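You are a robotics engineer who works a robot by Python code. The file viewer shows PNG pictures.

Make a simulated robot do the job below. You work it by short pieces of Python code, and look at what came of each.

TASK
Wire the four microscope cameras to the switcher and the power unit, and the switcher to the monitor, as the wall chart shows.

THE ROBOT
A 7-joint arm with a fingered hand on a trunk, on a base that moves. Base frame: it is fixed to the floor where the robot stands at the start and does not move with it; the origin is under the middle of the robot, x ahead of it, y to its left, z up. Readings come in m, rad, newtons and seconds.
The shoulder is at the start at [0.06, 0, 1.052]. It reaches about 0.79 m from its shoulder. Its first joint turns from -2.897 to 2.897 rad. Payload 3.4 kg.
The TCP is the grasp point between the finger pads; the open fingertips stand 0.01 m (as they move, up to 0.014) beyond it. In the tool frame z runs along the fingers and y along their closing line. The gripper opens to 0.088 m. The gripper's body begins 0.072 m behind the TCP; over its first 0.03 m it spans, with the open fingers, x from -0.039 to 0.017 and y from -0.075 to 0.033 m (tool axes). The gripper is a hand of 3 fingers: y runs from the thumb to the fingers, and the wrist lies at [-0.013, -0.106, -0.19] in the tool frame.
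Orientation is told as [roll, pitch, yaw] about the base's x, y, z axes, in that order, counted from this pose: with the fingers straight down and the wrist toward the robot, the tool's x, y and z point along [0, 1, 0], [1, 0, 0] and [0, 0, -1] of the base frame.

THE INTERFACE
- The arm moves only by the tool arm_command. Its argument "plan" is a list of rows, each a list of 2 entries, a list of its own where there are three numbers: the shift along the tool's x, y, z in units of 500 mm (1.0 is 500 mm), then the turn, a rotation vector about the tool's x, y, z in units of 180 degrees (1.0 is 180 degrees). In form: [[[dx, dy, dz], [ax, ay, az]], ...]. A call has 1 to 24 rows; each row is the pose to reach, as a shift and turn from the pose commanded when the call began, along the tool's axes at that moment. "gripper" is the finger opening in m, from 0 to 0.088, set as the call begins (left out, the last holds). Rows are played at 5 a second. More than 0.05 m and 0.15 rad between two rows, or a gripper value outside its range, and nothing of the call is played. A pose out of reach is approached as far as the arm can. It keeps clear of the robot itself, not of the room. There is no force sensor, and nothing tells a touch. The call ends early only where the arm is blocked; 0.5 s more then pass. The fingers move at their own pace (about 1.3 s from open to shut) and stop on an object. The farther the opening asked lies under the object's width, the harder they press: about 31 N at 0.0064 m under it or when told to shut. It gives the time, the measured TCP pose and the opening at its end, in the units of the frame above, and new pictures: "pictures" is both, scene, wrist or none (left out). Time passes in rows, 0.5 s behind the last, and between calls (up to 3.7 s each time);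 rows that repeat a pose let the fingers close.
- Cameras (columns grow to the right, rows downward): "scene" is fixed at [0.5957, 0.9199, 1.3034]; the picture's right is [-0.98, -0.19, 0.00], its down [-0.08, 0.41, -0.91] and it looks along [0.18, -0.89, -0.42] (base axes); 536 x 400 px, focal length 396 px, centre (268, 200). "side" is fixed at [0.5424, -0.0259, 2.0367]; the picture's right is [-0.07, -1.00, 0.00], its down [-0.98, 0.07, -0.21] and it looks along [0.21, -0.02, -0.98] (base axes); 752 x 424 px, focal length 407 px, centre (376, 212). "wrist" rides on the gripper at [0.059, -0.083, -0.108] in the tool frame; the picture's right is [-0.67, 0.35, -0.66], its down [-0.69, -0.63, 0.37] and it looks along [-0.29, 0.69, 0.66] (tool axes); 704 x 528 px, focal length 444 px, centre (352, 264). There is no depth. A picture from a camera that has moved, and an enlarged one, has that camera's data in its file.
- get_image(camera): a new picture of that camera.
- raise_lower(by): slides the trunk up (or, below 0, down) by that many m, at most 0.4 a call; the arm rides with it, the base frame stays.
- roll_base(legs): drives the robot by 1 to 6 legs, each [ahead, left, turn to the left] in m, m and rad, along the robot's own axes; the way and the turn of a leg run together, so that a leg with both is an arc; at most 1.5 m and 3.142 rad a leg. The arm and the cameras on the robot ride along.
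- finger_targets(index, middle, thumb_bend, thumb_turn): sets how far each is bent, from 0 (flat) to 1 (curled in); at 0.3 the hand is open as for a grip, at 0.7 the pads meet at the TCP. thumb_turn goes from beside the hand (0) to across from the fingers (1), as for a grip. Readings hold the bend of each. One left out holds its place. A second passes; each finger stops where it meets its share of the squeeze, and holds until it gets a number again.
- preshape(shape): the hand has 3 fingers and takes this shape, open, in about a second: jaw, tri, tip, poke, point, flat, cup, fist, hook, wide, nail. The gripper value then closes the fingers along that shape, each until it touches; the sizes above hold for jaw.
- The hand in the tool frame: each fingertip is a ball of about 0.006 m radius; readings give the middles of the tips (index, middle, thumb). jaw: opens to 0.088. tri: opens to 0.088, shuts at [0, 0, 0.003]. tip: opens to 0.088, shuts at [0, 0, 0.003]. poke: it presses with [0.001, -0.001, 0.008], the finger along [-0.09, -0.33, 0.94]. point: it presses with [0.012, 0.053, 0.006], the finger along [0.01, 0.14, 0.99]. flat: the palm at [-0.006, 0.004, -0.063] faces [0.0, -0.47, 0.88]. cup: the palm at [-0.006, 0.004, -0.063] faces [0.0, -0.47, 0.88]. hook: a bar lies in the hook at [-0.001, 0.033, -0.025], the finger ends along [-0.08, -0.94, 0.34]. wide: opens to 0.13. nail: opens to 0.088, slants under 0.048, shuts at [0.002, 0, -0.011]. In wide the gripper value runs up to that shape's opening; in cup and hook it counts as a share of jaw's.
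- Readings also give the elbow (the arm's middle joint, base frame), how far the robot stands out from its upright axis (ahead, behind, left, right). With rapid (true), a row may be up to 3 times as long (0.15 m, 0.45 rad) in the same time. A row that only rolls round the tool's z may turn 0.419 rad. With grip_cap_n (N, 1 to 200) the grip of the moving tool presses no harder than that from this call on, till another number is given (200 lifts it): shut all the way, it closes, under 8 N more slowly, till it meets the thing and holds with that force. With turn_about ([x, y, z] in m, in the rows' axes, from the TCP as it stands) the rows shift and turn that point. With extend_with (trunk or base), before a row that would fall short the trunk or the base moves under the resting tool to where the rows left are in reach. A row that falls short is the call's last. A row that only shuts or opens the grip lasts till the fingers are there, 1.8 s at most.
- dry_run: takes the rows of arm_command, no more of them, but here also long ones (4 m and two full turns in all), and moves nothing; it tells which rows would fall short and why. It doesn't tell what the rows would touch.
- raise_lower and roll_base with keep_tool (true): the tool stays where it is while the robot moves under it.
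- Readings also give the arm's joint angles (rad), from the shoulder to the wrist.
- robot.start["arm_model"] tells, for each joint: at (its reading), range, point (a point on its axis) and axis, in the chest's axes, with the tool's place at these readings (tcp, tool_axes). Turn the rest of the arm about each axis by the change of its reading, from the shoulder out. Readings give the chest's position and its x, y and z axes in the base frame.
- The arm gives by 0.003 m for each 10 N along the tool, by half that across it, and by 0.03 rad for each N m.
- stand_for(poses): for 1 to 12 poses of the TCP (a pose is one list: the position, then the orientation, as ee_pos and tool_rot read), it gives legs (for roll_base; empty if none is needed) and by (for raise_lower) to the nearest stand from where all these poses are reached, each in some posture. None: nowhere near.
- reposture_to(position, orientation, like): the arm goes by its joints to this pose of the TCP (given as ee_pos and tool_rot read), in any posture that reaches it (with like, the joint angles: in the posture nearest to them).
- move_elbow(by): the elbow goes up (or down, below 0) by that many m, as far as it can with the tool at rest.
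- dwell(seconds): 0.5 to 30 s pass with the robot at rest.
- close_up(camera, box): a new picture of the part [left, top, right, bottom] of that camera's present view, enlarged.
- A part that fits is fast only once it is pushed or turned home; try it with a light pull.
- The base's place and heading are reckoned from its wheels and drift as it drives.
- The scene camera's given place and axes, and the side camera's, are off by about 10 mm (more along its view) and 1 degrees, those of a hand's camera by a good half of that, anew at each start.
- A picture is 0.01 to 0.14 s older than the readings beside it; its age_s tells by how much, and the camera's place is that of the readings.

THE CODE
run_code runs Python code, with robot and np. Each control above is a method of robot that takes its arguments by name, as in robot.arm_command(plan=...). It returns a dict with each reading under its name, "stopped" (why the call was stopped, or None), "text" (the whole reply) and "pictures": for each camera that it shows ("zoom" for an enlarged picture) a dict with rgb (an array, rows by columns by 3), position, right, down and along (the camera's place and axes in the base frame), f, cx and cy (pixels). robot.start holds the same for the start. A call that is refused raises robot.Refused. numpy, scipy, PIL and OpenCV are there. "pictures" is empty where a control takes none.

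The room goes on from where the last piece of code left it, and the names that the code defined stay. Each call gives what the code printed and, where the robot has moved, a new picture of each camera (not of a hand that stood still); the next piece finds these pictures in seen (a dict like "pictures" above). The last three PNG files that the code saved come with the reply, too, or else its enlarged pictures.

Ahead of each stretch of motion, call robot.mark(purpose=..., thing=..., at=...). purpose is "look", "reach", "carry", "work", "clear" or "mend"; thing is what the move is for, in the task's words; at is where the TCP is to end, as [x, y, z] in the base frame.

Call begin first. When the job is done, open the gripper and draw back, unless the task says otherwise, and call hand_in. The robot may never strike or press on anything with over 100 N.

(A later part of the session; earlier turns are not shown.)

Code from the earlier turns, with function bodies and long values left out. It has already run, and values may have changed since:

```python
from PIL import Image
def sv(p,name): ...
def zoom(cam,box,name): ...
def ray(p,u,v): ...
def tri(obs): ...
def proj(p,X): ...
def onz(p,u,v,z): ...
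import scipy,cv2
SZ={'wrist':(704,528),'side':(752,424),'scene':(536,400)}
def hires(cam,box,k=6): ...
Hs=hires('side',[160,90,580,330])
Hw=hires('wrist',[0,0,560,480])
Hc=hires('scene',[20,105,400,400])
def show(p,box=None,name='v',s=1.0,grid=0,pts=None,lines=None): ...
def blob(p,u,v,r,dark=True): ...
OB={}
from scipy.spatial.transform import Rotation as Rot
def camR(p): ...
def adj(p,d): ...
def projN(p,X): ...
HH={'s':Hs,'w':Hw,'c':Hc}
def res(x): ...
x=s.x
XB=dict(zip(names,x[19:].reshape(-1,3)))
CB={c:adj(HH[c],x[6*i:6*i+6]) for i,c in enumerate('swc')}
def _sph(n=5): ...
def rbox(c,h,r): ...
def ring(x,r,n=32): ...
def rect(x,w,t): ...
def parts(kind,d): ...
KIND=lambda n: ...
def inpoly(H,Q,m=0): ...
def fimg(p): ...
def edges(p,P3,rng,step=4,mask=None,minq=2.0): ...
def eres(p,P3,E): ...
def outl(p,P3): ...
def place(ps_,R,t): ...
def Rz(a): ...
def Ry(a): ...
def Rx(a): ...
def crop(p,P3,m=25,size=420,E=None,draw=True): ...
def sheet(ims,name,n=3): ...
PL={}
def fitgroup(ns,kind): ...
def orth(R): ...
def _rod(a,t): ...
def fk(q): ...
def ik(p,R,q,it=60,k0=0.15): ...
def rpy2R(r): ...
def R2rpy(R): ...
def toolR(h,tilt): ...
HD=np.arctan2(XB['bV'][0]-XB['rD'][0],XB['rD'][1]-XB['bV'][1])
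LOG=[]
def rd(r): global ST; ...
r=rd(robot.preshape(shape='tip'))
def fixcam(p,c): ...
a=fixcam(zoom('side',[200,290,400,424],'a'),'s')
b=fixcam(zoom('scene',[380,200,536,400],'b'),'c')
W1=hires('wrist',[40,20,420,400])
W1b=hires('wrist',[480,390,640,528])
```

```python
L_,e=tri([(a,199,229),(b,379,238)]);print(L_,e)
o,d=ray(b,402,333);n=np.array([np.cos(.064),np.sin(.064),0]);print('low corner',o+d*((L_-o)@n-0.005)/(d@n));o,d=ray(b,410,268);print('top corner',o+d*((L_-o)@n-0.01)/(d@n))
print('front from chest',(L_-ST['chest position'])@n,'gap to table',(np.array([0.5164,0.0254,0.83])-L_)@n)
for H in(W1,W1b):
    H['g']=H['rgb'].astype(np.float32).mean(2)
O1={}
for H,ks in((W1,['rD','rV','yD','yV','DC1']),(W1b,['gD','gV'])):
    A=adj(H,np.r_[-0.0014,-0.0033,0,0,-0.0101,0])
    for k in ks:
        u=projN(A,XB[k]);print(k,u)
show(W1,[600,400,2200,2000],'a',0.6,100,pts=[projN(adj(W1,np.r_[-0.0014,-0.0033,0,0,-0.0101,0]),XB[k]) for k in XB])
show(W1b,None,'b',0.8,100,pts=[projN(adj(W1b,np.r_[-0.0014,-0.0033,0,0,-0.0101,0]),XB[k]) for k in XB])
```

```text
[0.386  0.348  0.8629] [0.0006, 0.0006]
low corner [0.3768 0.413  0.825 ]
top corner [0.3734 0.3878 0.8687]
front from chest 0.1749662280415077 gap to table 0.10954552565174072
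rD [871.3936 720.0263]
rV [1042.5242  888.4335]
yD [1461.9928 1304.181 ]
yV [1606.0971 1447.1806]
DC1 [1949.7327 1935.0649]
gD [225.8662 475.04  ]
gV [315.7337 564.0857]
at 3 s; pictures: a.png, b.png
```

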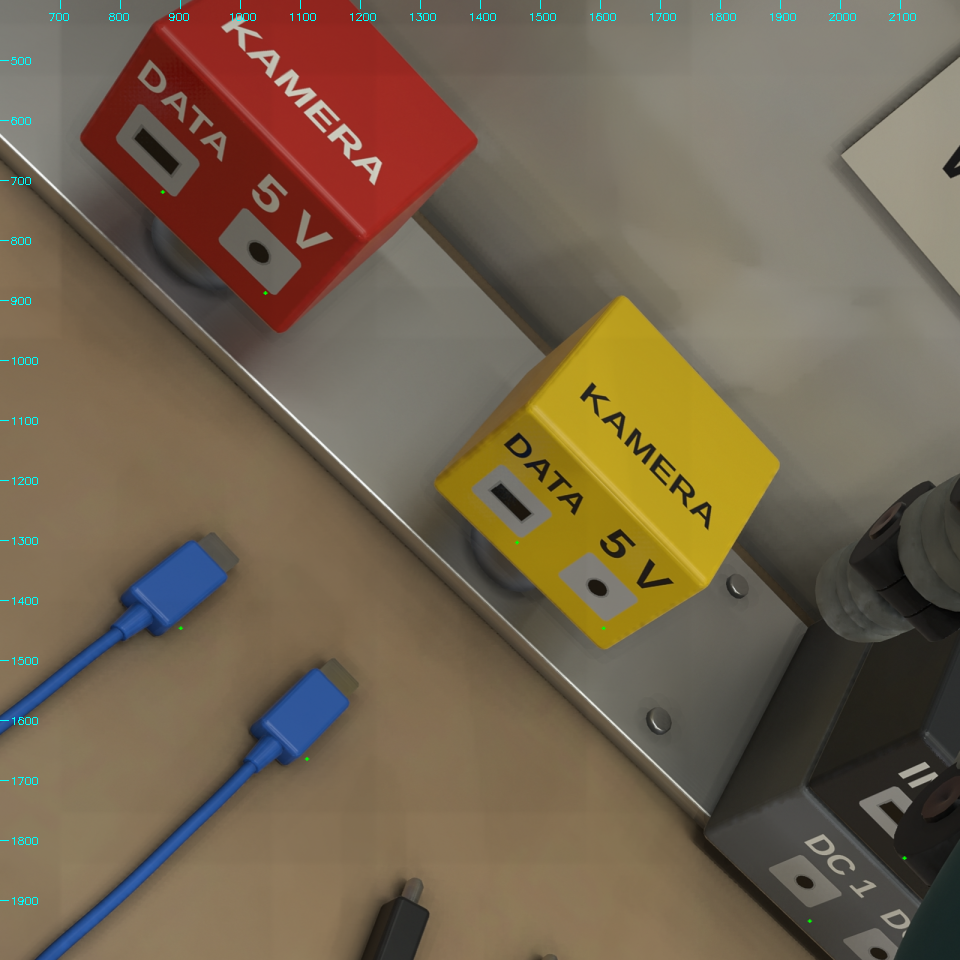

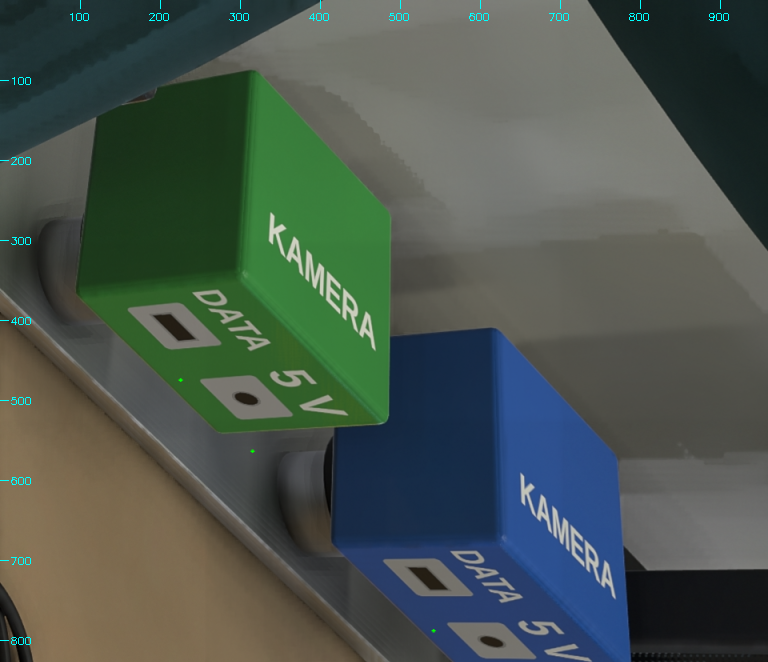

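```python
VIEWS=[]  # wrist views: pose, stand, observations (normalised coords)
def addview(p,stand,ob):
    VIEWS.append(dict(position=np.array(p['position']),R=camR(p),stand=stand,ob=ob))
nrm=lambda p,q:(np.array(q)-[p['cx'],p['cy']])/p['f']
addview(Hw,0,{k:nrm(Hw,q) for k,q in OB['w'].items()})
ob={}
for H,g in((W1,{'rD':(861,652),'rV':(1031,819),'yD':(1451,1235),'yV':(1596,1378),'DC1':(1941,1869)}),(W1b,{'gD':(219,408),'gV':(308,498),'bD':(535,723),'bV':(615,801)})):
    for k,(u,v) in g.items():
        q,ar,ok=blob(H,u,v,min(55,H['g'].shape[0]-v-2));print(k,q,ar,ok)
        if ok: ob[k]=nrm(H,q)
addview(W1,1,ob)
r=rd(robot.raise_lower(by=0.06))
r=rd(robot.roll_base(legs=[[0.108,-0.045,-0.003]]));print(r['text'])
```

```text
rD [861.3481 652.2685] 2025.0 True
rV [1031.6196  820.974 ] 851.4375 True
yD [1451.8503 1237.0067] 1562.8125 True
yV [1595.8041 1379.6622] 652.5625 True
DC1 [1941.3003 1870.3504] 465.3125 True
gD [217.9057 409.2142] 782.9375 True
gV [307.9136 498.4874] 330.6875 True
bD [535.0095 723.2793] 654.3125 True
bV [614.6944 802.2658] 276.625 True
t 4.5 stop None ee [0.6815, 0.2829, 1.1931] [-0.002, 0.0, 0.064] w 0.0861 q [0.061, -0.18, 0.08, 1.833, 0.0, 0.841, 0.021] base [0.2224, 0.2314, 0.066] chest [0.2186, 0.2315, 1.1117]
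t 6.1 stop None ee [0.795, 0.244, 1.1931] [-0.001, 0.001, 0.063] w 0.0861 q [0.061, -0.18, 0.08, 1.833, 0.0, 0.843, 0.021] base [0.3358, 0.1929, 0.059] chest [0.3309, 0.195, 1.1122]
time_s: 6.1
ee_pos: [0.795, 0.244, 1.1931]
tool_rot: [-0.001, 0.001, 0.063]
width: 0.0861
shape: tip
bend: [0.31, 0.93, 0.3, 0.97]
fingertips: [[-0.0001, 0.0478, 0.0032], [-0.0069, -0.0025, -0.0394], [-0.0001, -0.0505, 0.0014]]
joint angles: [0.061, -0.18, 0.08, 1.833, 0.0, 0.843, 0.021]
elbow: [0.3791, 0.1999, 1.3764]
trunk travel left (down, up): [-0.585, 0.005]
robot x, y, heading: [0.3358, 0.1929, 0.059]
stands out: [0.521, 0.263, 0.253, 0.257]
chest position: [0.3309, 0.195, 1.1122]
chest axes: [[0.9982, 0.0603, 0.0003], [-0.0603, 0.9982, -0.0005], [-0.0003, 0.0005, 1.0]]
at 6 s; pictures: scene, wrist, side
```

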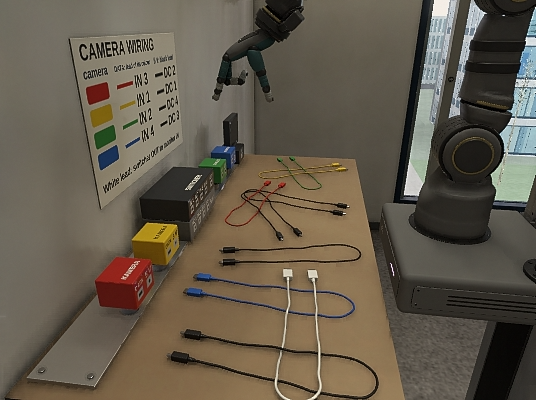

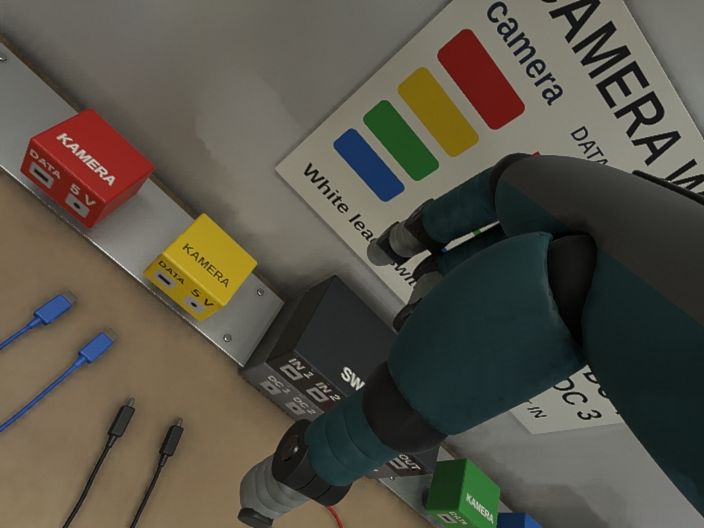

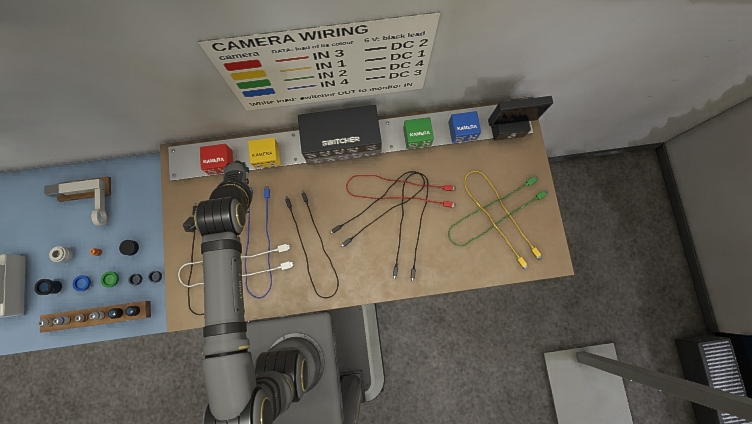

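```python
src3=r'''
SOCK=['rD','rV','yD','yV','IN1','IN2','IN3','IN4','OUT','DC1','DC2','DC3','DC4','gD','gV','bD','bV','MON']
SK=lambda k:'dc' if k[:2]=='DC' or k[1:]=='V' else 'hd' if k in('OUT','MON') else 'usb'
PIV=np.array([0.8,0,0])
def o2w(st,p,R):
    o=OFF[st];Z_=Rz(o[2]);return Z_@(np.array(p)-PIV)+PIV+[o[0],o[1],0],Z_@R
def w2o(st,p,R):
    o=OFF[st];Z_=Rz(-o[2]);return Z_@(np.array(p)-PIV-[o[0],o[1],0])+PIV,Z_@R
def setpose(p,t,R): q=dict(p);q.update(position=t,right=R[:,0],down=R[:,1],along=R[:,2]);return q
def wcam(p,st=None):
    """wrist picture with its corrected pose in the world"""
    st=STAND if st is None else st
    R=camR(p);t,R=o2w(st,np.array(p['position'])+R@HE[:3],R@Rot.from_rotvec(HE[3:]).as_matrix());return setpose(p,t,R)
def rectify(p,X,hw=20,hh=15,s=10):
    a,b=np.meshgrid((np.arange(2*hw*s)+0.5)/s-hw,(np.arange(2*hh*s)+0.5)/s-hh)
    P=X+a[...,None]*(Rz(HD)@[0,-1e-3,0])+b[...,None]*np.array([0,0,-1e-3]);u=(projN(p,P)-0.5).astype(np.float32)
    return cv2.remap(p['rgb'],u[...,0],u[...,1],cv2.INTER_LINEAR)
HOLE={'dc':(6.2,6.2),'usb':(12.8,5.3),'hd':(14.8,5.3)};PLATE={'dc':(22,18),'usb':(22,16),'hd':(24,16)}
def templ(kind,s=10):
    a,b=np.meshgrid((np.arange(20*s)+0.5)/s-10,(np.arange(13*s)+0.5)/s-6.5);w,h=HOLE[kind]
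    m=(a*a+b*b<w*w/4) if kind=='dc' else (abs(a)<w/2)&(abs(b)<h/2)
    return cv2.GaussianBlur(1-m.astype(np.float32),(0,0),2)
def findsock(p,k,srch=8):
    hw,hh=10+srch,7+srch;im=rectify(p,XB[k],hw,hh);g=im.astype(np.float32).min(2);T=templ(SK(k))
    m=cv2.matchTemplate(g,T,cv2.TM_CCOEFF_NORMED);_,sc,_,(x,y)=cv2.minMaxLoc(m)
    c=cv2.GaussianBlur(im.astype(np.float32).mean(2),(0,0),1)[y:y+T.shape[0],x:x+T.shape[1]];lo=np.median(c[T<0.1]);hi=np.median(c[T>0.9])
    n,lab=cv2.connectedComponents((c<(lo+hi)/2).astype(np.uint8));mm=lab==lab[T.shape[0]//2,T.shape[1]//2];ys,xs=np.nonzero(mm)
    a=(x+xs.mean()+0.5)/10-hw;b=(y+ys.mean()+0.5)/10-hh;ar=mm.sum()/(T<0.5).sum()
    P=XB[k]+a*(Rz(HD)@[0,-1e-3,0])+b*np.array([0,0,-1e-3])
    return dict(uv=projN(p,P),sc=sc,ar=ar,ab=(a,b),sz=(np.sqrt(12*xs.var())/10,np.sqrt(12*ys.var())/10),im=im)
def zoomat(cam,pw_,P,m=6,kmax=6):
    """enlargement that holds the world points P; pw_ is the corrected full picture"""
    u=projN(pw_,P);W,H=SZ[cam];c=(u.min(0)+u.max(0))/2;e=(u.max(0)-u.min(0))+2*m;k=max(1.0,min(kmax,W/e[0],H/e[1]));w,h=W/k,H/k
    l=np.clip(c[0]-w/2,0,W-w);t=np.clip(c[1]-h/2,0,H-h)
    z=robot.close_up(camera=cam,box=[float(l),float(t),float(l+w),float(t+h)])['pictures']['zoom']
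    q=dict(pw_);q.pop('fl',None);q.update(rgb=z['rgb'],f=z['f'],cx=z['cx'],cy=z['cy']);return q
def seesock(srch=5,skip=(),dbg=None,add=True):
    p0=robot.get_image(camera='wrist')['pictures']['wrist'];p=wcam(p0);ob={};ims=[];txt=[]
    for k in SOCK:
        if k in skip or k in DONE: continue
        d=XB[k]-p['position'];u=projN(p,XB[k])
        if d@p['along']<0.05 or not(12<u[0]<692 and 12<u[1]<516) or d@(Rz(HD)@[1,0,0])/np.linalg.norm(d)<0.2 or np.linalg.norm(d)>0.6: continue
        f0=findsock(p,k,srch)
        if f0['sc']<0.45: continue
        z=zoomat('wrist',p,XB[k]+np.array([[0,a,b] for a in(-1,1) for b in(-1,1)])*[0,0.012+srch/1000,0.008+srch/1000],2)
        f=findsock(z,k,srch);ok=f['sc']>0.88 and 0.85<f['ar']<1.2
        txt.append('%s%s(%.1f,%.1f|%.2f,%.2f)'%(k,'' if ok else '!',*f['ab'],f['sc'],f['ar']));ims.append(f['im'])
        if ok: ob[k]=nrm(z,f['uv'])
    print(' '.join(txt))
    if dbg and ims: sheet(ims,dbg,4)
    if ob and add: addview(p0,STAND,ob)
    return ob
FO=[(c,k,nrm(HH[c],q),1/HH[c]['f']*0.25) for c in 'sc' for k,q in OB[c].items()]
def calib(verbose=True):
    global HE,HD
    nv=len(VIEWS);ns=len(OFF);X0=np.array([XB[k] for k in SOCK])
    x0=np.r_[HE,FC['s'],FC['c'],np.array([OFF[i] for i in range(ns)]).ravel(),X0.ravel(),np.array([v.get('d',np.zeros(6)) for v in VIEWS]).ravel()]
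    i0=18;i1=i0+3*ns;i2=i1+54;ix={k:i for i,k in enumerate(SOCK)}
    def un(x): return x[:6],{'s':x[6:12],'c':x[12:18]},x[i0:i1].reshape(-1,3),x[i1:i2].reshape(-1,3),x[i2:].reshape(-1,6)
    def vr(v,he,Rhe,off,X,d):
        o=off[v['stand']];Z_=_rod([0,0,1],o[2]);t=Z_@(v['position']+v['R']@he[:3]-PIV)+PIV+[o[0],o[1],0]+d[:3];R=Rot.from_rotvec(d[3:]).as_matrix()@Z_@v['R']@Rhe
        c=(X[[ix[k] for k in v['ob']]]-t)@R;e=c[:,:2]/c[:,2:]-np.array(list(v['ob'].values()))
        return np.r_[(e/np.sqrt(1.2e-4**2+(5e-5/c[:,2:])**2)).ravel(),d[:3]/0.0004,d[3:]/0.0012]
    def gr(x):
        he,fc,off,X,D=un(x);C={c:adj(HH[c],fc[c]) for c in 'sc'}
        r=[(nrm(C[c],projN(C[c],X[ix[k]]))-q)/s for c,k,q,s in FO]
        r+=[he[:3]/0.004,he[3:]/0.008,fc['s'][:3]/0.012,fc['s'][3:]/0.015,fc['c'][:3]/0.012,fc['c'][3:]/0.015,off[0]/[0.001,0.001,0.002]]
        r+=[(off[i]-off[i-1])/[0.02,0.02,0.012] for i in range(1,ns)]
        z=lambda k:X[ix[k],2];r.append(np.array([z('rD')-z('bD'),z('rV')-z('bV'),z('yD')-z('gD'),z('IN1')-z('OUT'),z('MON')-z('DC1')])/0.0002)
        n=X[ix['bV'],:2]-X[ix['rD'],:2];n=np.array([-n[1],n[0]])/np.linalg.norm(n);r.append((X[:,:2]-X[0,:2])@n/0.0002)
        return np.concatenate(r)
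    x=x0.copy()
    for it in range(4):
        he,fc,off,X,D=un(x);Rhe=Rot.from_rotvec(he[3:]).as_matrix();rows=[];rs=[];h=1e-6
        r0=gr(x);J=np.zeros((len(r0),len(x)))
        for j in list(range(i2)):
            y=x.copy();y[j]+=h;J[:,j]=(gr(y)-r0)/h
        rows.append(J);rs.append(r0)
        for vi,v in enumerate(VIEWS):
            r0=vr(v,he,Rhe,off,X,D[vi]);J=np.zeros((len(r0),len(x)))
            for j in list(range(6))+[i0+3*v['stand']+a for a in range(3)]+[i1+3*ix[k]+a for k in v['ob'] for a in range(3)]+[i2+6*vi+a for a in range(6)]:
                y=x.copy();y[j]+=h;a_=un(y);J[:,j]=(vr(v,a_[0],Rhe if j>5 else Rot.from_rotvec(a_[0][3:]).as_matrix(),a_[2],a_[3],a_[4][vi])-r0)/h
            rows.append(J);rs.append(r0)
        J=np.vstack(rows);r=np.concatenate(rs);w=np.ones(len(r)) if it<2 else 1/np.sqrt(1+(r/3)**2);A=(J*w[:,None]).T@(J*w[:,None]);x=x-np.linalg.solve(A,J.T@(r*w*w))
    he,fc,off,X,D=un(x);sd=np.sqrt(np.diag(np.linalg.inv(A)));HE=he.copy();FC.update(fc)
    for i in range(ns): OFF[i]=off[i].copy()
    for k in SOCK: XB[k]=X[ix[k]].copy()
    for v,d in zip(VIEWS,D): v['d']=d.copy()
    for c in 'sc': CB[c]=adj(HH[c],FC[c])
    HD=np.arctan2(XB['bV'][0]-XB['rD'][0],XB['rD'][1]-XB['bV'][1])
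    if verbose:
        print('chi2 %.0f n %d'%(r@r,len(r)),'HE',(HE*1000).round(1),'+-',(sd[:6]*1000).round(1),'OFF',(OFF[STAND]*1000).round(1),'+-',(sd[i0+3*STAND:i0+3*STAND+3]*1000).round(1))
        print('pitch %.2f DC1'%(np.linalg.norm(XB['IN1']-XB['IN4'])/3*1000),XB['DC1'],'HD %.4f'%HD,'last d',(D[-3:]*1000).round(1).tolist())
'''
open('cal.py','w').write(src3);exec(src3)
HE=np.r_[camR(Hw).T@[-0.0014,-0.0033,0],camR(Hw).T@[0,-0.0101,0]];FC={'s':x[:6].copy() if len(x)>50 else None,'c':x[12:18].copy()};print(FC)
OFF={0:np.zeros(3),1:np.zeros(3)};STAND=1;DONE=set();XB0=dict(XB);CB0=dict(CB)
calib()
OFF[2]=OFF[1].copy();STAND=2
seesock(10,dbg='a');calib()
```

```text
{'s': array([ 0.0019,  0.0044, -0.0118,  0.0001,  0.0156, -0.0019]), 'c': array([ 0.0037,  0.0087,  0.012 , -0.0178,  0.0023,  0.0012])}
chi2 19 n 169 HE [0.9 1.7 0.  9.6 6.2 3.9] +- [3.7 3.8 3.7 4.5 3.4 4.1] OFF [-9.9 -9.9 -5.3] +- [3.1 3.3 3.4]
pitch 39.28 DC1 [0.9391 0.1236 0.8608] HD 0.0596 last d [[-0.0, -0.0, 0.1, -0.5, -0.6, 0.1], [-0.0, -0.0, -0.1, 0.6, 0.4, -0.1]]
rD(2.7,-5.5|0.98,1.07) rV(2.1,-5.5|0.99,1.06) yD(0.6,-5.3|0.98,1.07) yV(0.0,-5.2|0.99,1.05) IN1(-1.6,-4.6|0.98,1.07) IN2(-2.2,-4.6|0.98,1.08) OUT!(-5.8,-3.8|0.88,1.35) DC1(-1.9,-5.5|0.98,1.03) DC2(-2.5,-5.5|0.98,1.03)
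chi2 20 n 194 HE [ 0.9  1.2 -0.2  8.4  5.   3.5] +- [3.7 3.7 3.7 4.3 2.9 4. ] OFF [-15.1 -10.3  -5.1] +- [3.3 2.9 3.2]
pitch 39.04 DC1 [0.9355 0.1238 0.8625] HD 0.0590 last d [[-0.0, -0.0, 0.1, -0.3, -0.7, 0.1], [-0.0, -0.0, -0.2, 0.7, 0.7, -0.1], [-0.0, 0.0, 0.1, -0.3, -0.2, 0.0]]
at 6 s; pictures: a.png
```

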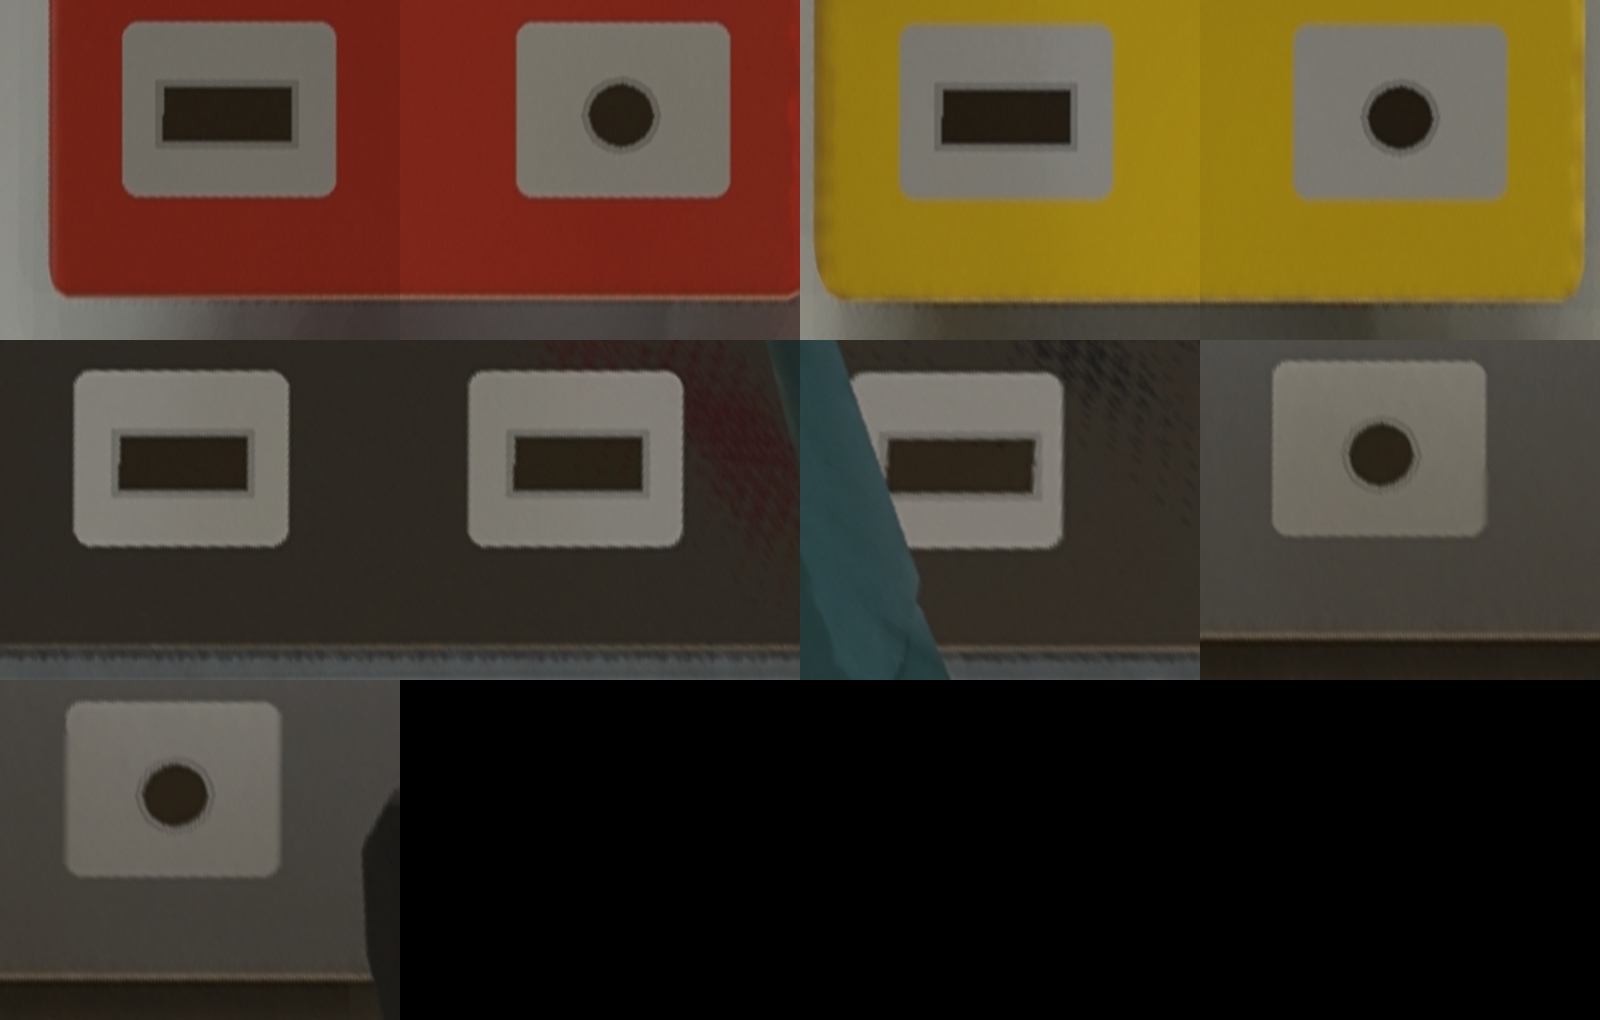

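```python
src4=r'''
from scipy.spatial.transform import Slerp
CAMT=None
def nowpose():
    """measured tool pose in the odometry frame"""
    return np.array(ST['ee_pos'],float),rpy2R(ST['tool_rot'])
def noww(): return o2w(STAND,*nowpose())
def mkpath(wps,vmax=0.042,wmax=0.13,blend=0.03,vend=None):
    """wps: world poses (p,R), from the present pose; rounded corners, eased ends"""
    P=[noww()]+list(wps);ps_=[];qs=[]
    for (a,A),(b,B) in zip(P[:-1],P[1:]):
        rv=Rot.from_matrix(B@A.T).as_rotvec();n=max(2,int(max(np.linalg.norm(b-a)/vmax,np.linalg.norm(rv)/wmax)*40))
        for s in np.arange(n)/n: ps_.append(a+(b-a)*s);qs.append(Rot.from_matrix(Rot.from_rotvec(rv*s).as_matrix()@A).as_quat())
    ps_.append(P[-1][0]);qs.append(Rot.from_matrix(P[-1][1]).as_quat());ps_=np.array(ps_);qs=np.array(qs)
    for i in range(1,len(qs)):
        if qs[i]@qs[i-1]<0: qs[i]*=-1
    m=min(int(blend/vmax*40),len(ps_)-1)
    if m>0 and len(P)>2:
        def sm(a):
            e=np.r_[2*a[0]-a[m:0:-1],a,2*a[-1]-a[-2:-m-2:-1]];k=np.hanning(2*m+3)[1:-1];k/=k.sum()
            return np.stack([np.convolve(e[:,j],k,'valid') for j in range(a.shape[1])],1)
        ps_=sm(ps_);qs=sm(qs)
    L=(len(ps_)-1)/40;n=max(2,int(np.ceil(L+1.6)));v=np.minimum(1,np.minimum((np.arange(n)+0.9)/2,(n-np.arange(n)-0.3)/2.4))
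    while v.sum()<L: n+=1;v=np.minimum(1,np.minimum((np.arange(n)+0.9)/2,(n-np.arange(n)-0.3)/2.4))
    s=np.cumsum(v)/v.sum()*(len(ps_)-1);ix=np.arange(len(ps_))
    return [(np.array([np.interp(u,ix,ps_[:,j]) for j in range(3)]),Rot.from_quat([np.interp(u,ix,qs[:,j]) for j in range(4)]).as_matrix()) for u in s]
def rows(path,base=None):
    p0,R0=noww() if base is None else base
    out=[];prev=np.zeros(3)
    for p,R in path:
        rv=Rot.from_matrix(R0.T@R).as_rotvec();a=np.linalg.norm(rv)
        if a>1e-6:
            alt=rv/a*(a-2*np.pi)
            if np.linalg.norm(alt-prev)<np.linalg.norm(rv-prev): rv=alt
        prev=rv;out.append([(R0.T@(p-p0)/0.5).round(6).tolist(),(rv/np.pi).round(6).tolist()])
    return out
def dry(path):
    rw=rows(path)
    if len(rw)>24: rw=[rw[int(i)] for i in np.linspace(0,len(rw)-1,24).round()]
    return robot.dry_run(plan=rw)['text']
def play(path,gripper=None,**kw):
    n=int(np.ceil(len(path)/24));k=int(np.ceil(len(path)/n))
    for i in range(0,len(path),k):
        a=dict(plan=rows(path[i:i+k]),**kw)
        if gripper is not None and i==0: a['gripper']=gripper
        r=rd(robot.arm_command(**a))
        if r['stopped']: print(r['text']);break
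    p,R=noww();print('err mm',((p-path[-1][0])*1000).round(1),'mrad',(Rot.from_matrix(R@path[-1][1].T).as_rotvec()*1000).round(1),'tips',r['fingertips'])
    return r
def go(wps,gripper=None,vmax=0.042,wmax=0.13,blend=0.03,**kw): return play(mkpath(wps,vmax,wmax,blend),gripper,**kw)
def rel(ds,gripper=None,**kw):
    """rows as world shifts from the commanded pose"""
    R=noww()[1];a=dict(plan=[[(R.T@np.array(d)/0.5).round(6).tolist(),[0,0,0]] for d in ds],**kw)
    if gripper is not None: a['gripper']=gripper
    p0=noww()[0];r=rd(robot.arm_command(**a));p,R2=noww()
    print('moved',(Rz(-HD)@(p-p0)*1000).round(1),'asked',(Rz(-HD)@np.array(ds[-1])*1000).round(1),'rot',(Rz(-HD)@Rot.from_matrix(R2@R.T).as_rotvec()*1000).round(1),'tips',r['fingertips']);return r
def mark(purpose,thing,p): robot.mark(purpose=purpose,thing=thing,at=[round(float(v),4) for v in w2o(STAND,p,np.eye(3))[0]])
UP=np.array([0,0,1.])
'''
open('mot.py','w').write(src4);exec(src4)
TILT=np.radians(30)
Rg=toolR(PL['B1'][3],TILT);pg=PL['B1'][:3]-Rz(PL['B1'][3])@[0.014,0,0]
full=mkpath([(pg+[-0.02,0,0.07],Rg)]);print(len(full));print(dry(full))
mark('reach','black lead',pg)
k=8;go([full[k]],gripper=0.03)
seesock(6);calib()
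```

```text
13
every row is in reach
fingertips at the last pose, as now bent (base frame): [[0.833, 0.182, 0.904], [0.793, 0.223, 0.936], [0.805, 0.276, 0.905]]
t 9.5 stop None ee [0.8128, 0.2325, 0.9822] [0.393, -0.075, -0.934] w 0.0293 q [0.396, 0.182, 0.627, 2.316, -1.578, 0.618, 2.658] base [0.3357, 0.193, 0.059] chest [0.3307, 0.1951, 1.1122]
err mm [0.8 0.1 1.1] mrad [-3.7 -2.3 -0.6] tips [[-0.0001, 0.0205, 0.0046], [-0.0072, -0.0025, -0.0398], [-0.0004, -0.0226, 0.0036]]
yD(0.9,1.8|0.97,1.09) yV(0.6,1.7|0.98,1.07) IN1(-0.6,1.4|0.98,1.06) IN2(-1.0,1.2|0.98,1.08) IN3(-1.6,1.1|0.98,1.07) IN4(-2.1,0.9|0.98,1.07) OUT(-3.0,0.7|0.98,1.05) DC1(-0.7,0.8|0.98,1.03) DC2(-1.2,0.6|0.98,1.02) DC3(-1.8,0.4|0.98,1.02) DC4(-2.4,0.2|0.98,1.02)
chi2 29 n 222 HE [0.6 2.6 0.3 7.  4.7 3.3] +- [1.5 1.4 3.3 2.2 2.3 2.8] OFF [-10.   -6.7  -6.3] +- [1.9 1.9 3. ]
pitch 39.77 DC1 [0.9445 0.1231 0.8534] HD 0.0586 last d [[-0.0, -0.0, -0.5, 1.0, 1.5, -0.1], [0.1, -0.0, 0.3, -0.4, -0.9, 1.3], [-0.1, 0.0, 0.2, 0.2, 0.2, -1.4]]
at 10 s; pictures: scene, wrist, side, 153_zoom.png, 154_zoom.png, 155_zoom.png
```

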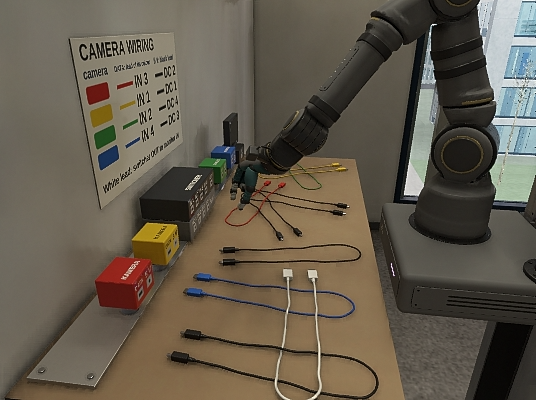

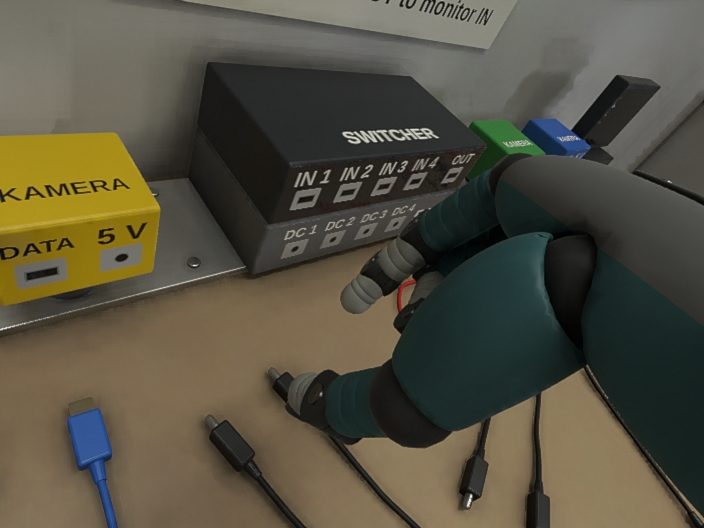

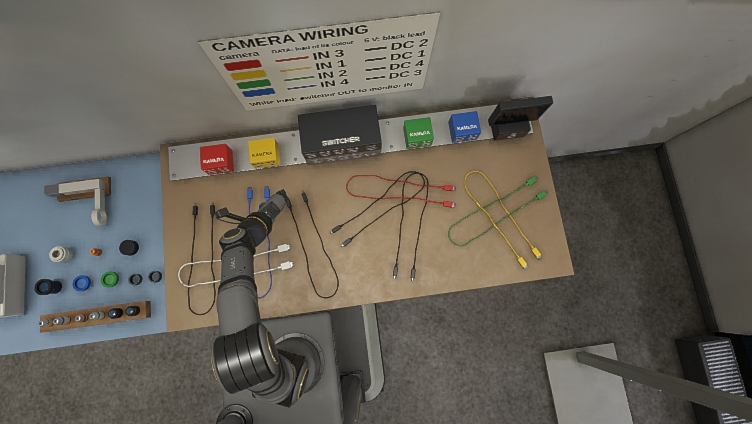

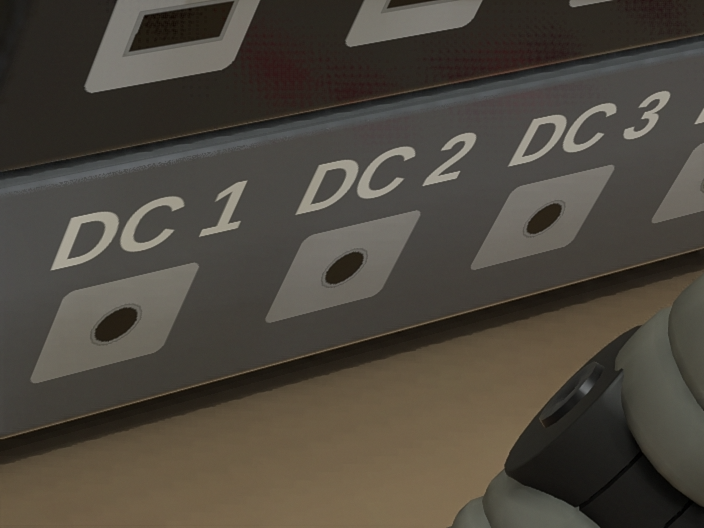

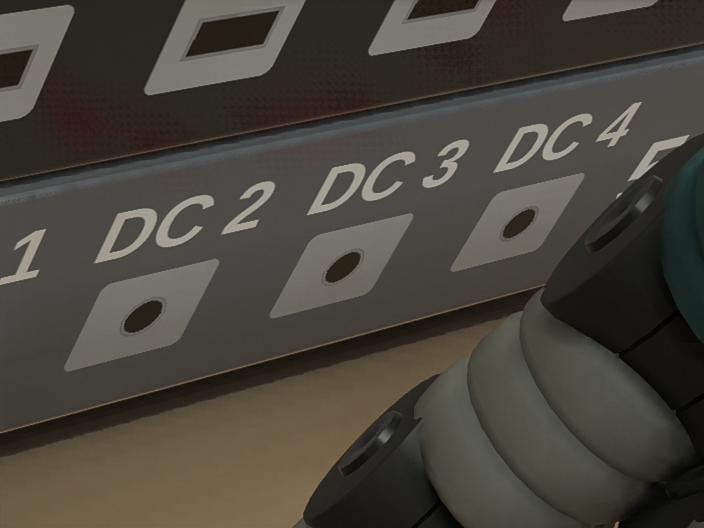

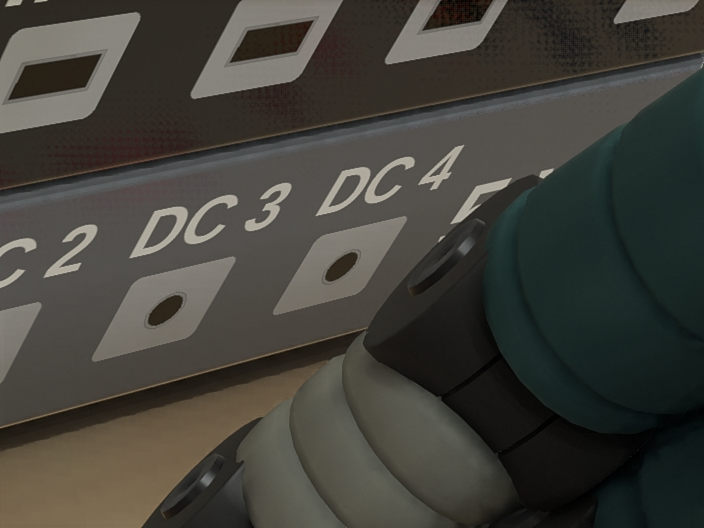

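```python
def refit0(ns,dz=None):
    # carry the start poses over to the present calibration (similarity from the sockets)
    A=np.array([XB0[k] for k in SOCK]);B=np.array([XB[k] for k in SOCK])
    out={}
    for n in ns:
        X=PL0[n][:3];P=tri([(CB[c],*projN(CB0[c],X)) for c in 'sc'])[0];out[n]=np.r_[P,PL0[n][3]+HD-0.0604]
    return out
PL0={k:v.copy() for k,v in PL.items()}
PL=refit0(PL0);print({k:PL[k] for k in('B1','B2','A1','D1','G1','Y1')})
Rg=toolR(PL['B1'][3],TILT);pg=PL['B1'][:3]-Rz(PL['B1'][3])@[0.014,0,0]
path=mkpath([(pg+[-0.005,0,0.045],Rg)]);print(dry(path));play(path)
seesock(5);calib();PL=refit0(PL0);print(PL['B1'])
DIM={'dc':[28,12,12,1.5,9.5,5.5,5.5,1.6,1.2,1.2,10,3.4,2.7],'usb':[28,16,10,1.5,9.5,12,4.5,2,1,1.3,10,3.6,2.7],'hd':[28,20,11,1.5,9.5,14,4.5,2,1,1.3,10,3.6,2.7]}
pw_=wcam(robot.get_image(camera='wrist')['pictures']['wrist'])
PP=lambda n,q=None:place(parts(KIND(n),DIM[KIND(n)]),Rz((PL[n] if q is None else q)[3]),(PL[n] if q is None else q)[:3])
zB=zoomat('wrist',pw_,np.concatenate(PP('B1')),15);zU=zoomat('wrist',pw_,np.concatenate(PP('U2')),15)
sheet([crop(zB,PP('B1'),40,700),crop(zU,PP('U2'),40,700)],'a',2)
```

```text
{'B1': array([0.8428, 0.2252, 0.8296, 0.2793]), 'B2': array([0.8572, 0.1753, 0.8295, 0.2707]), 'A1': array([ 0.842 ,  0.5021,  0.8299, -0.0348]), 'D1': array([ 0.5866, -0.0797,  0.8293,  2.9178]), 'G1': array([ 0.8467, -0.5341,  0.8281, -1.1243]), 'Y1': array([ 0.5869, -0.4624,  0.8285, -2.6584])}
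every row is in reach
fingertips at the last pose, as now bent (base frame): [[0.84, 0.208, 0.871], [0.806, 0.223, 0.905], [0.828, 0.25, 0.872]]
t 12.0 stop None ee [0.8322, 0.2293, 0.8743] [0.526, 0.002, -1.282] w 0.0293 q [0.801, 1.208, 1.136, 2.147, -2.199, 1.459, 3.011] base [0.3357, 0.193, 0.059] chest [0.3315, 0.1945, 1.1136]
err mm [-0.6  1.  -0.3] mrad [ 2.6 -1.8  3.2] tips [[-0.0001, 0.0205, 0.0046], [-0.0072, -0.0025, -0.0398], [-0.0004, -0.0226, 0.0036]]
yV(1.4,1.9|0.96,1.14) IN1(2.2,1.8|0.94,1.16) IN2(2.5,1.8|0.95,1.15) IN3(2.9,1.9|0.95,1.16) DC1(2.4,2.3|0.95,1.13) DC2(2.8,2.3|0.96,1.12) DC3(3.3,2.4|0.96,1.12) DC4(3.7,2.5|0.96,1.12)
chi2 35 n 244 HE [0.4 3.5 0.2 7.1 3.6 2.7] +- [1.4 1.3 3.3 1.5 1.9 2.4] OFF [-9.  -6.  -6.1] +- [1.7 1.7 3. ]
pitch 39.88 DC1 [0.9451 0.1233 0.8515] HD 0.0591 last d [[0.0, 0.1, 0.4, -0.2, -0.9, 1.0], [-0.2, -0.4, -0.2, -0.1, 0.9, -2.1], [0.1, 0.3, 0.3, -0.0, -0.8, 0.6]]
[0.843  0.2258 0.8277 0.2797]
at 12 s; pictures: scene, wrist, side, a.png
```

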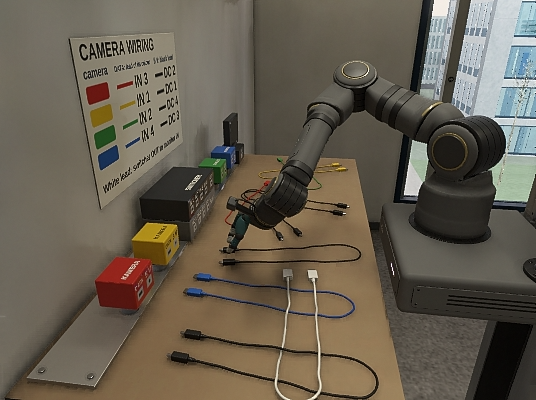

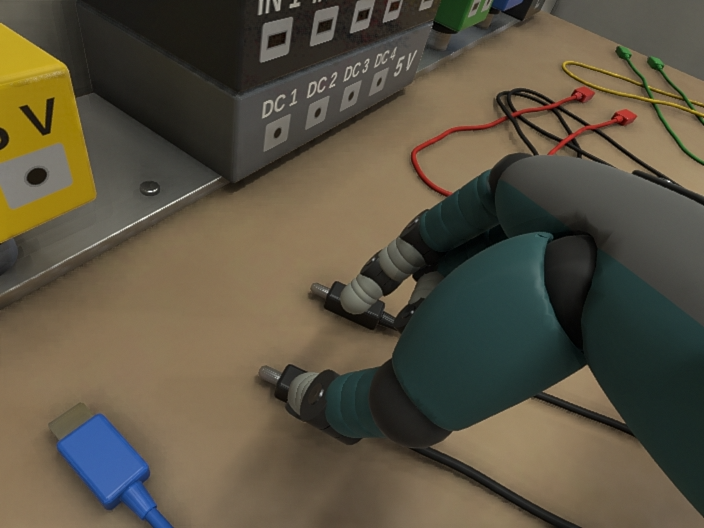

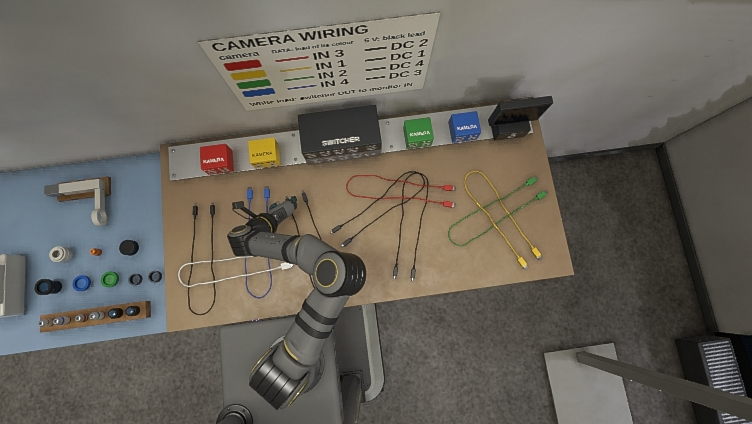

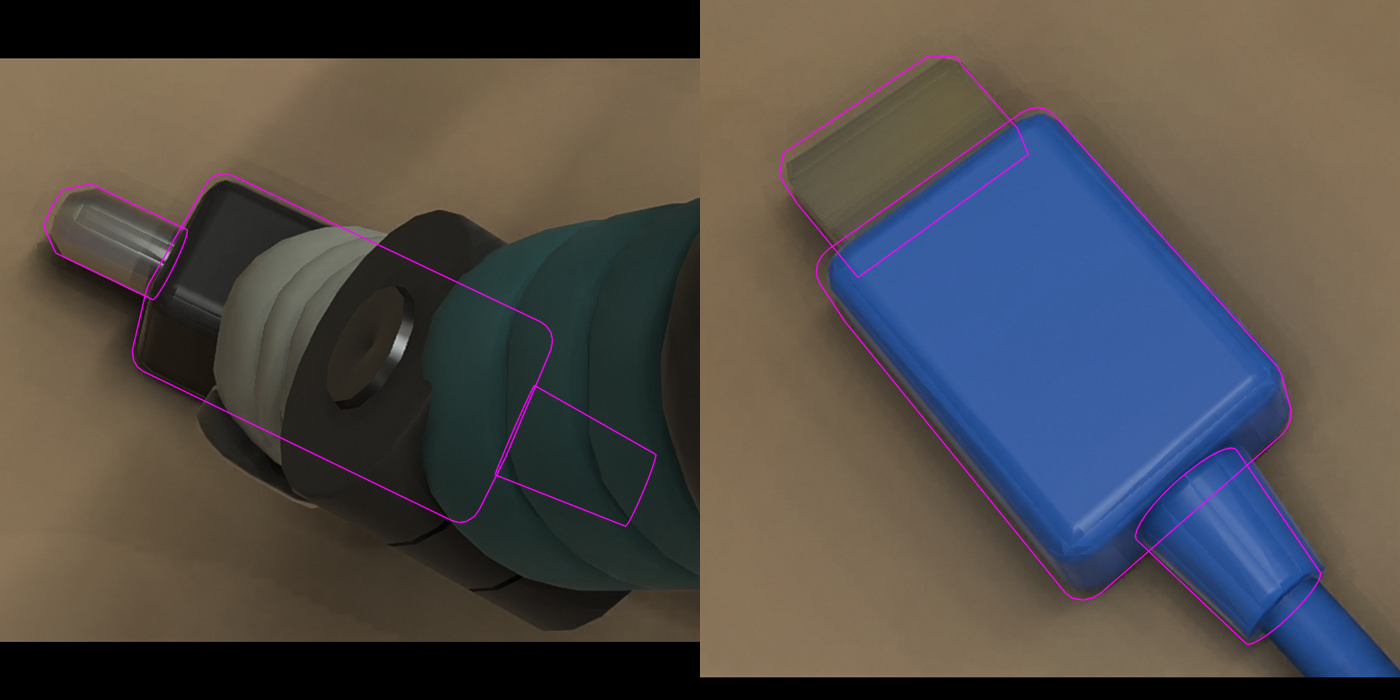

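```python
def chest():
    R=orth(np.array(ST['chest axes']).T);return o2w(STAND,np.array(ST['chest position']),R)
def ikw(p,R,q,ch=None,**k):
    c,C=chest() if ch is None else ch
    return ik(C.T@(p-c),C.T@R,q,**k)
def ik3(p,R,q3,q,ch=None):
    c,C=chest() if ch is None else ch;p=C.T@(p-c);R=C.T@R;q=np.array(q,float);q[2]=q3;I=[0,1,3,4,5,6]
    for i in range(60):
        a,B,J,P=fk(q);e=np.r_[p-a,0.3*Rot.from_matrix(R@B.T).as_rotvec()];J=(J*np.r_[1,1,1,.3,.3,.3][:,None])[:,I]
        d=np.linalg.solve(J.T@J+1e-5*np.eye(6),J.T@e);q[I]+=d*min(1,0.3/max(abs(d).max(),1e-9))
    return q,np.linalg.norm(e)
wrap=lambda a:(a+np.pi)%(2*np.pi)-np.pi
def spose(k,back=0.0,tilt=TILT): return XB[k]-Rz(HD)@[0.014+back,0,0],toolR(HD,tilt)
def gpose(n,tilt=TILT): return PL[n][:3]-Rz(PL[n][3])@[0.014,0,0],toolR(PL[n][3],tilt)
for nm,(p,R) in [('B1',gpose('B1')),('yV',spose('yV')),('rV',spose('rV')),('A1',gpose('A1')),('DC3',spose('DC3')),('C1',gpose('C1')),('W2',gpose('W2')),('D1',gpose('D1'))]:
    o=[]
    for q3 in(-0.8,0,0.8):
        q,e=ik3(p,R,q3,[0,0.7,0,1.5,-0.5,1,2.5]);q=wrap(q)
        if q[5]>0: q[4:]=wrap(q[4]+np.pi),-q[5],wrap(q[6]+np.pi)
        o.append(q.round(2).tolist() if e<1e-3 else None)
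    print(nm,o)
Image.new('RGB',(8,8)).save('a.png')
```

```text
B1 [[-1.04, 1.06, -0.8, 2.07, 1.61, -0.11, 0.54], [-0.25, 0.79, 0.0, 2.07, 1.3, -0.69, 0.37], [0.53, 1.06, 0.8, 2.07, 1.01, -1.22, 0.09]]
yV [[-0.87, 1.1, -0.8, 1.53, 2.94, -0.57, -0.76], [-0.3, 0.89, 0.0, 1.53, 1.98, -0.86, -0.23], [0.27, 1.1, 0.8, 1.53, 1.4, -1.3, -0.17]]
rV [[-1.0, 1.26, -0.8, 1.13, 3.08, -0.94, -0.69], [-0.56, 1.09, 0.0, 1.13, 2.21, -1.12, -0.31], [-0.13, 1.26, 0.8, 1.13, 1.51, -1.47, -0.21]]
A1 [[-1.13, 1.52, -0.8, 0.76, -3.07, -1.3, -0.43], [-0.83, 1.39, 0.0, 0.76, 2.38, -1.39, -0.17], [-0.53, 1.52, 0.8, 0.76, 1.59, -1.64, -0.06]]
DC3 [[-0.42, 1.17, -0.8, 1.56, 3.11, -0.17, -1.18], [0.17, 0.94, 0.0, 1.56, 1.59, -0.55, -0.2], [0.76, 1.17, 0.8, 1.56, 1.12, -1.01, -0.34]]
C1 [[0.08, 1.18, -0.8, 1.72, -1.54, -1.52, 1.2], [0.74, 0.93, 0.0, 1.72, -2.16, -1.01, 1.35], [1.39, 1.18, 0.8, 1.72, -3.12, -0.74, 1.95]]
W2 [[-1.09, 1.14, -0.8, 1.84, -2.66, -1.28, 0.06], [-0.39, 0.88, 0.0, 1.84, 2.9, -1.22, 0.63], [0.31, 1.14, 0.8, 1.84, 2.27, -1.51, 1.1]]
D1 [[0.54, 1.38, -0.8, 1.15, -2.27, -1.79, 0.61], [0.99, 1.19, 0.0, 1.15, -2.95, -1.59, 0.96], [1.44, 1.38, 0.8, 1.15, 2.64, -1.65, 1.35]]
at 12 s; pictures: a.png
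```

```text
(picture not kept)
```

```python
HANDP=np.array([[0,0.021,0.011],[0,-0.023,0.011],[0.059,-0.083,-0.108],[0.075,-0.09,-0.1],[0.02,0.05,-0.06],[-0.024,0.05,-0.04],[-0.039,-0.075,-0.072],[-0.024,-0.04,-0.03]])
def jpath(qa,qb):
    c,C=chest()
    for s in np.linspace(0,1,11):
        p,R,J,P=fk(qa+(qb-qa)*s);pts=(HANDP@R.T+p)@C.T+c;print('%.1f'%s,(C@p+c).round(3),'minz %.3f maxx %.3f'%(pts[:,2].min(),pts[:,0].max()),'wrist',(C@P[5]+c).round(3))
qa=np.array(ST['joint angles']);pg,Rg=gpose('B1')
qb,e=ik3(pg+[-0.005,0,0.05],Rg,0.35,[0.1,0.85,0.35,2.07,1.2,-0.9,0.3]);print(qb,e);jpath(qa,qb)
Image.new('RGB',(8,8)).save('a.png')
```

```text
[ 0.0768  0.633   0.35    2.1511  1.3413 -0.8372  0.1681] 1.3826187976378402e-16
0.0 [0.825 0.223 0.875] minz 0.865 maxx 0.836 wrist [0.694 0.295 1.033]
0.1 [0.754 0.258 0.819] minz 0.804 maxx 0.789 wrist [0.689 0.3   1.022]
0.2 [0.687 0.299 0.796] minz 0.776 maxx 0.743 wrist [0.685 0.303 1.014]
0.3 [0.643 0.344 0.797] minz 0.775 maxx 0.720 wrist [0.683 0.304 1.007]
0.4 [0.632 0.388 0.809] minz 0.786 maxx 0.716 wrist [0.681 0.303 1.004]
0.5 [0.653 0.421 0.822] minz 0.794 maxx 0.728 wrist [0.681 0.302 1.003]
0.6 [0.699 0.432 0.831] minz 0.801 maxx 0.750 wrist [0.682 0.301 1.004]
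0.7 [0.756 0.414 0.838] minz 0.812 maxx 0.797 wrist [0.684 0.299 1.008]
0.8 [0.805 0.367 0.846] minz 0.828 maxx 0.833 wrist [0.687 0.297 1.015]
0.9 [0.832 0.298 0.859] minz 0.845 maxx 0.846 wrist [0.69  0.296 1.024]
1.0 [0.825 0.222 0.878] minz 0.868 maxx 0.836 wrist [0.694 0.294 1.036]
at 12 s; pictures: a.png
```

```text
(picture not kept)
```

```python
def repost(p,R,like):
    po,Ro=w2o(STAND,p,R);return rd(robot.reposture_to(position=po.round(4).tolist(),orientation=R2rpy(Ro).round(4).tolist(),like=np.round(like,3).tolist()))
mark('reach','black lead',pg)
pu=pg+[-0.03,0,0.15]
go([(pu,Rg)])
qa=np.array(ST['joint angles']);qb,e=ik3(pu,Rg,0.35,[0.1,0.85,0.35,2.07,1.2,-0.9,0.3]);print(qb,e);jpath(qa,qb)
try: repost(pu,Rg,qb);print(ST['text'][:200])
except robot.Refused as ex: print('refused',ex)
```

```text
t 13.5 stop None ee [0.8061, 0.2276, 0.978] [0.524, 0.001, -1.291] w 0.0293 q [1.007, 1.019, 1.487, 2.283, -1.92, 1.531, 2.876] base [0.3357, 0.193, 0.059] chest [0.3314, 0.1945, 1.1133]
err mm [-1.1 -0.3  0.3] mrad [ 1.1 -0.1 -6.1] tips [[-0.0001, 0.0205, 0.0046], [-0.0072, -0.0025, -0.0398], [-0.0004, -0.0226, 0.0036]]
[ 0.0525  0.215   0.35    2.2866  1.725  -0.7526 -0.1841] 1.252502743814603e-16
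0.0 [0.8   0.221 0.978] minz 0.969 maxx 0.811 wrist [0.67  0.294 1.137]
0.1 [0.728 0.265 0.912] minz 0.897 maxx 0.767 wrist [0.666 0.305 1.117]
0.2 [0.659 0.308 0.883] minz 0.863 maxx 0.718 wrist [0.664 0.311 1.1  ]
0.3 [0.615 0.355 0.88 ] minz 0.857 maxx 0.689 wrist [0.661 0.314 1.088]
0.4 [0.608 0.399 0.888] minz 0.865 maxx 0.686 wrist [0.661 0.314 1.081]
0.5 [0.636 0.431 0.898] minz 0.871 maxx 0.701 wrist [0.661 0.312 1.079]
0.6 [0.689 0.439 0.909] minz 0.881 maxx 0.745 wrist [0.662 0.309 1.081]
0.7 [0.75  0.415 0.921] minz 0.901 maxx 0.795 wrist [0.665 0.305 1.089]
0.8 [0.799 0.362 0.939] minz 0.923 maxx 0.827 wrist [0.667 0.302 1.101]
0.9 [0.819 0.291 0.96 ] minz 0.948 maxx 0.834 wrist [0.668 0.298 1.117]
1.0 [0.8   0.222 0.978] minz 0.968 maxx 0.811 wrist [0.669 0.294 1.136]
t 17.8 stop None ee [0.8067, 0.2284, 0.9773] [0.527, 0.0, -1.285] w 0.0293 q [0.051, 0.211, 0.347, 2.286, 1.728, -0.75, -0.185] base [0.3357, 0.193, 0.059] chest [0.331, 0.1942, 1.1119]
time_s: 17.8
ee_pos: [0.8067, 0.2284, 0.9773]
tool_rot: [0.527, 0.0, -1.285]
width: 0.0293
shape: tip
bend: [0.56, 0.93, 0.57, 1.0]
fingertips: [[-0.0001, 0.0205, 0.0046], [-0.0072, -0.0025, -0.0398],
at 18 s; pictures: scene, wrist, side
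```

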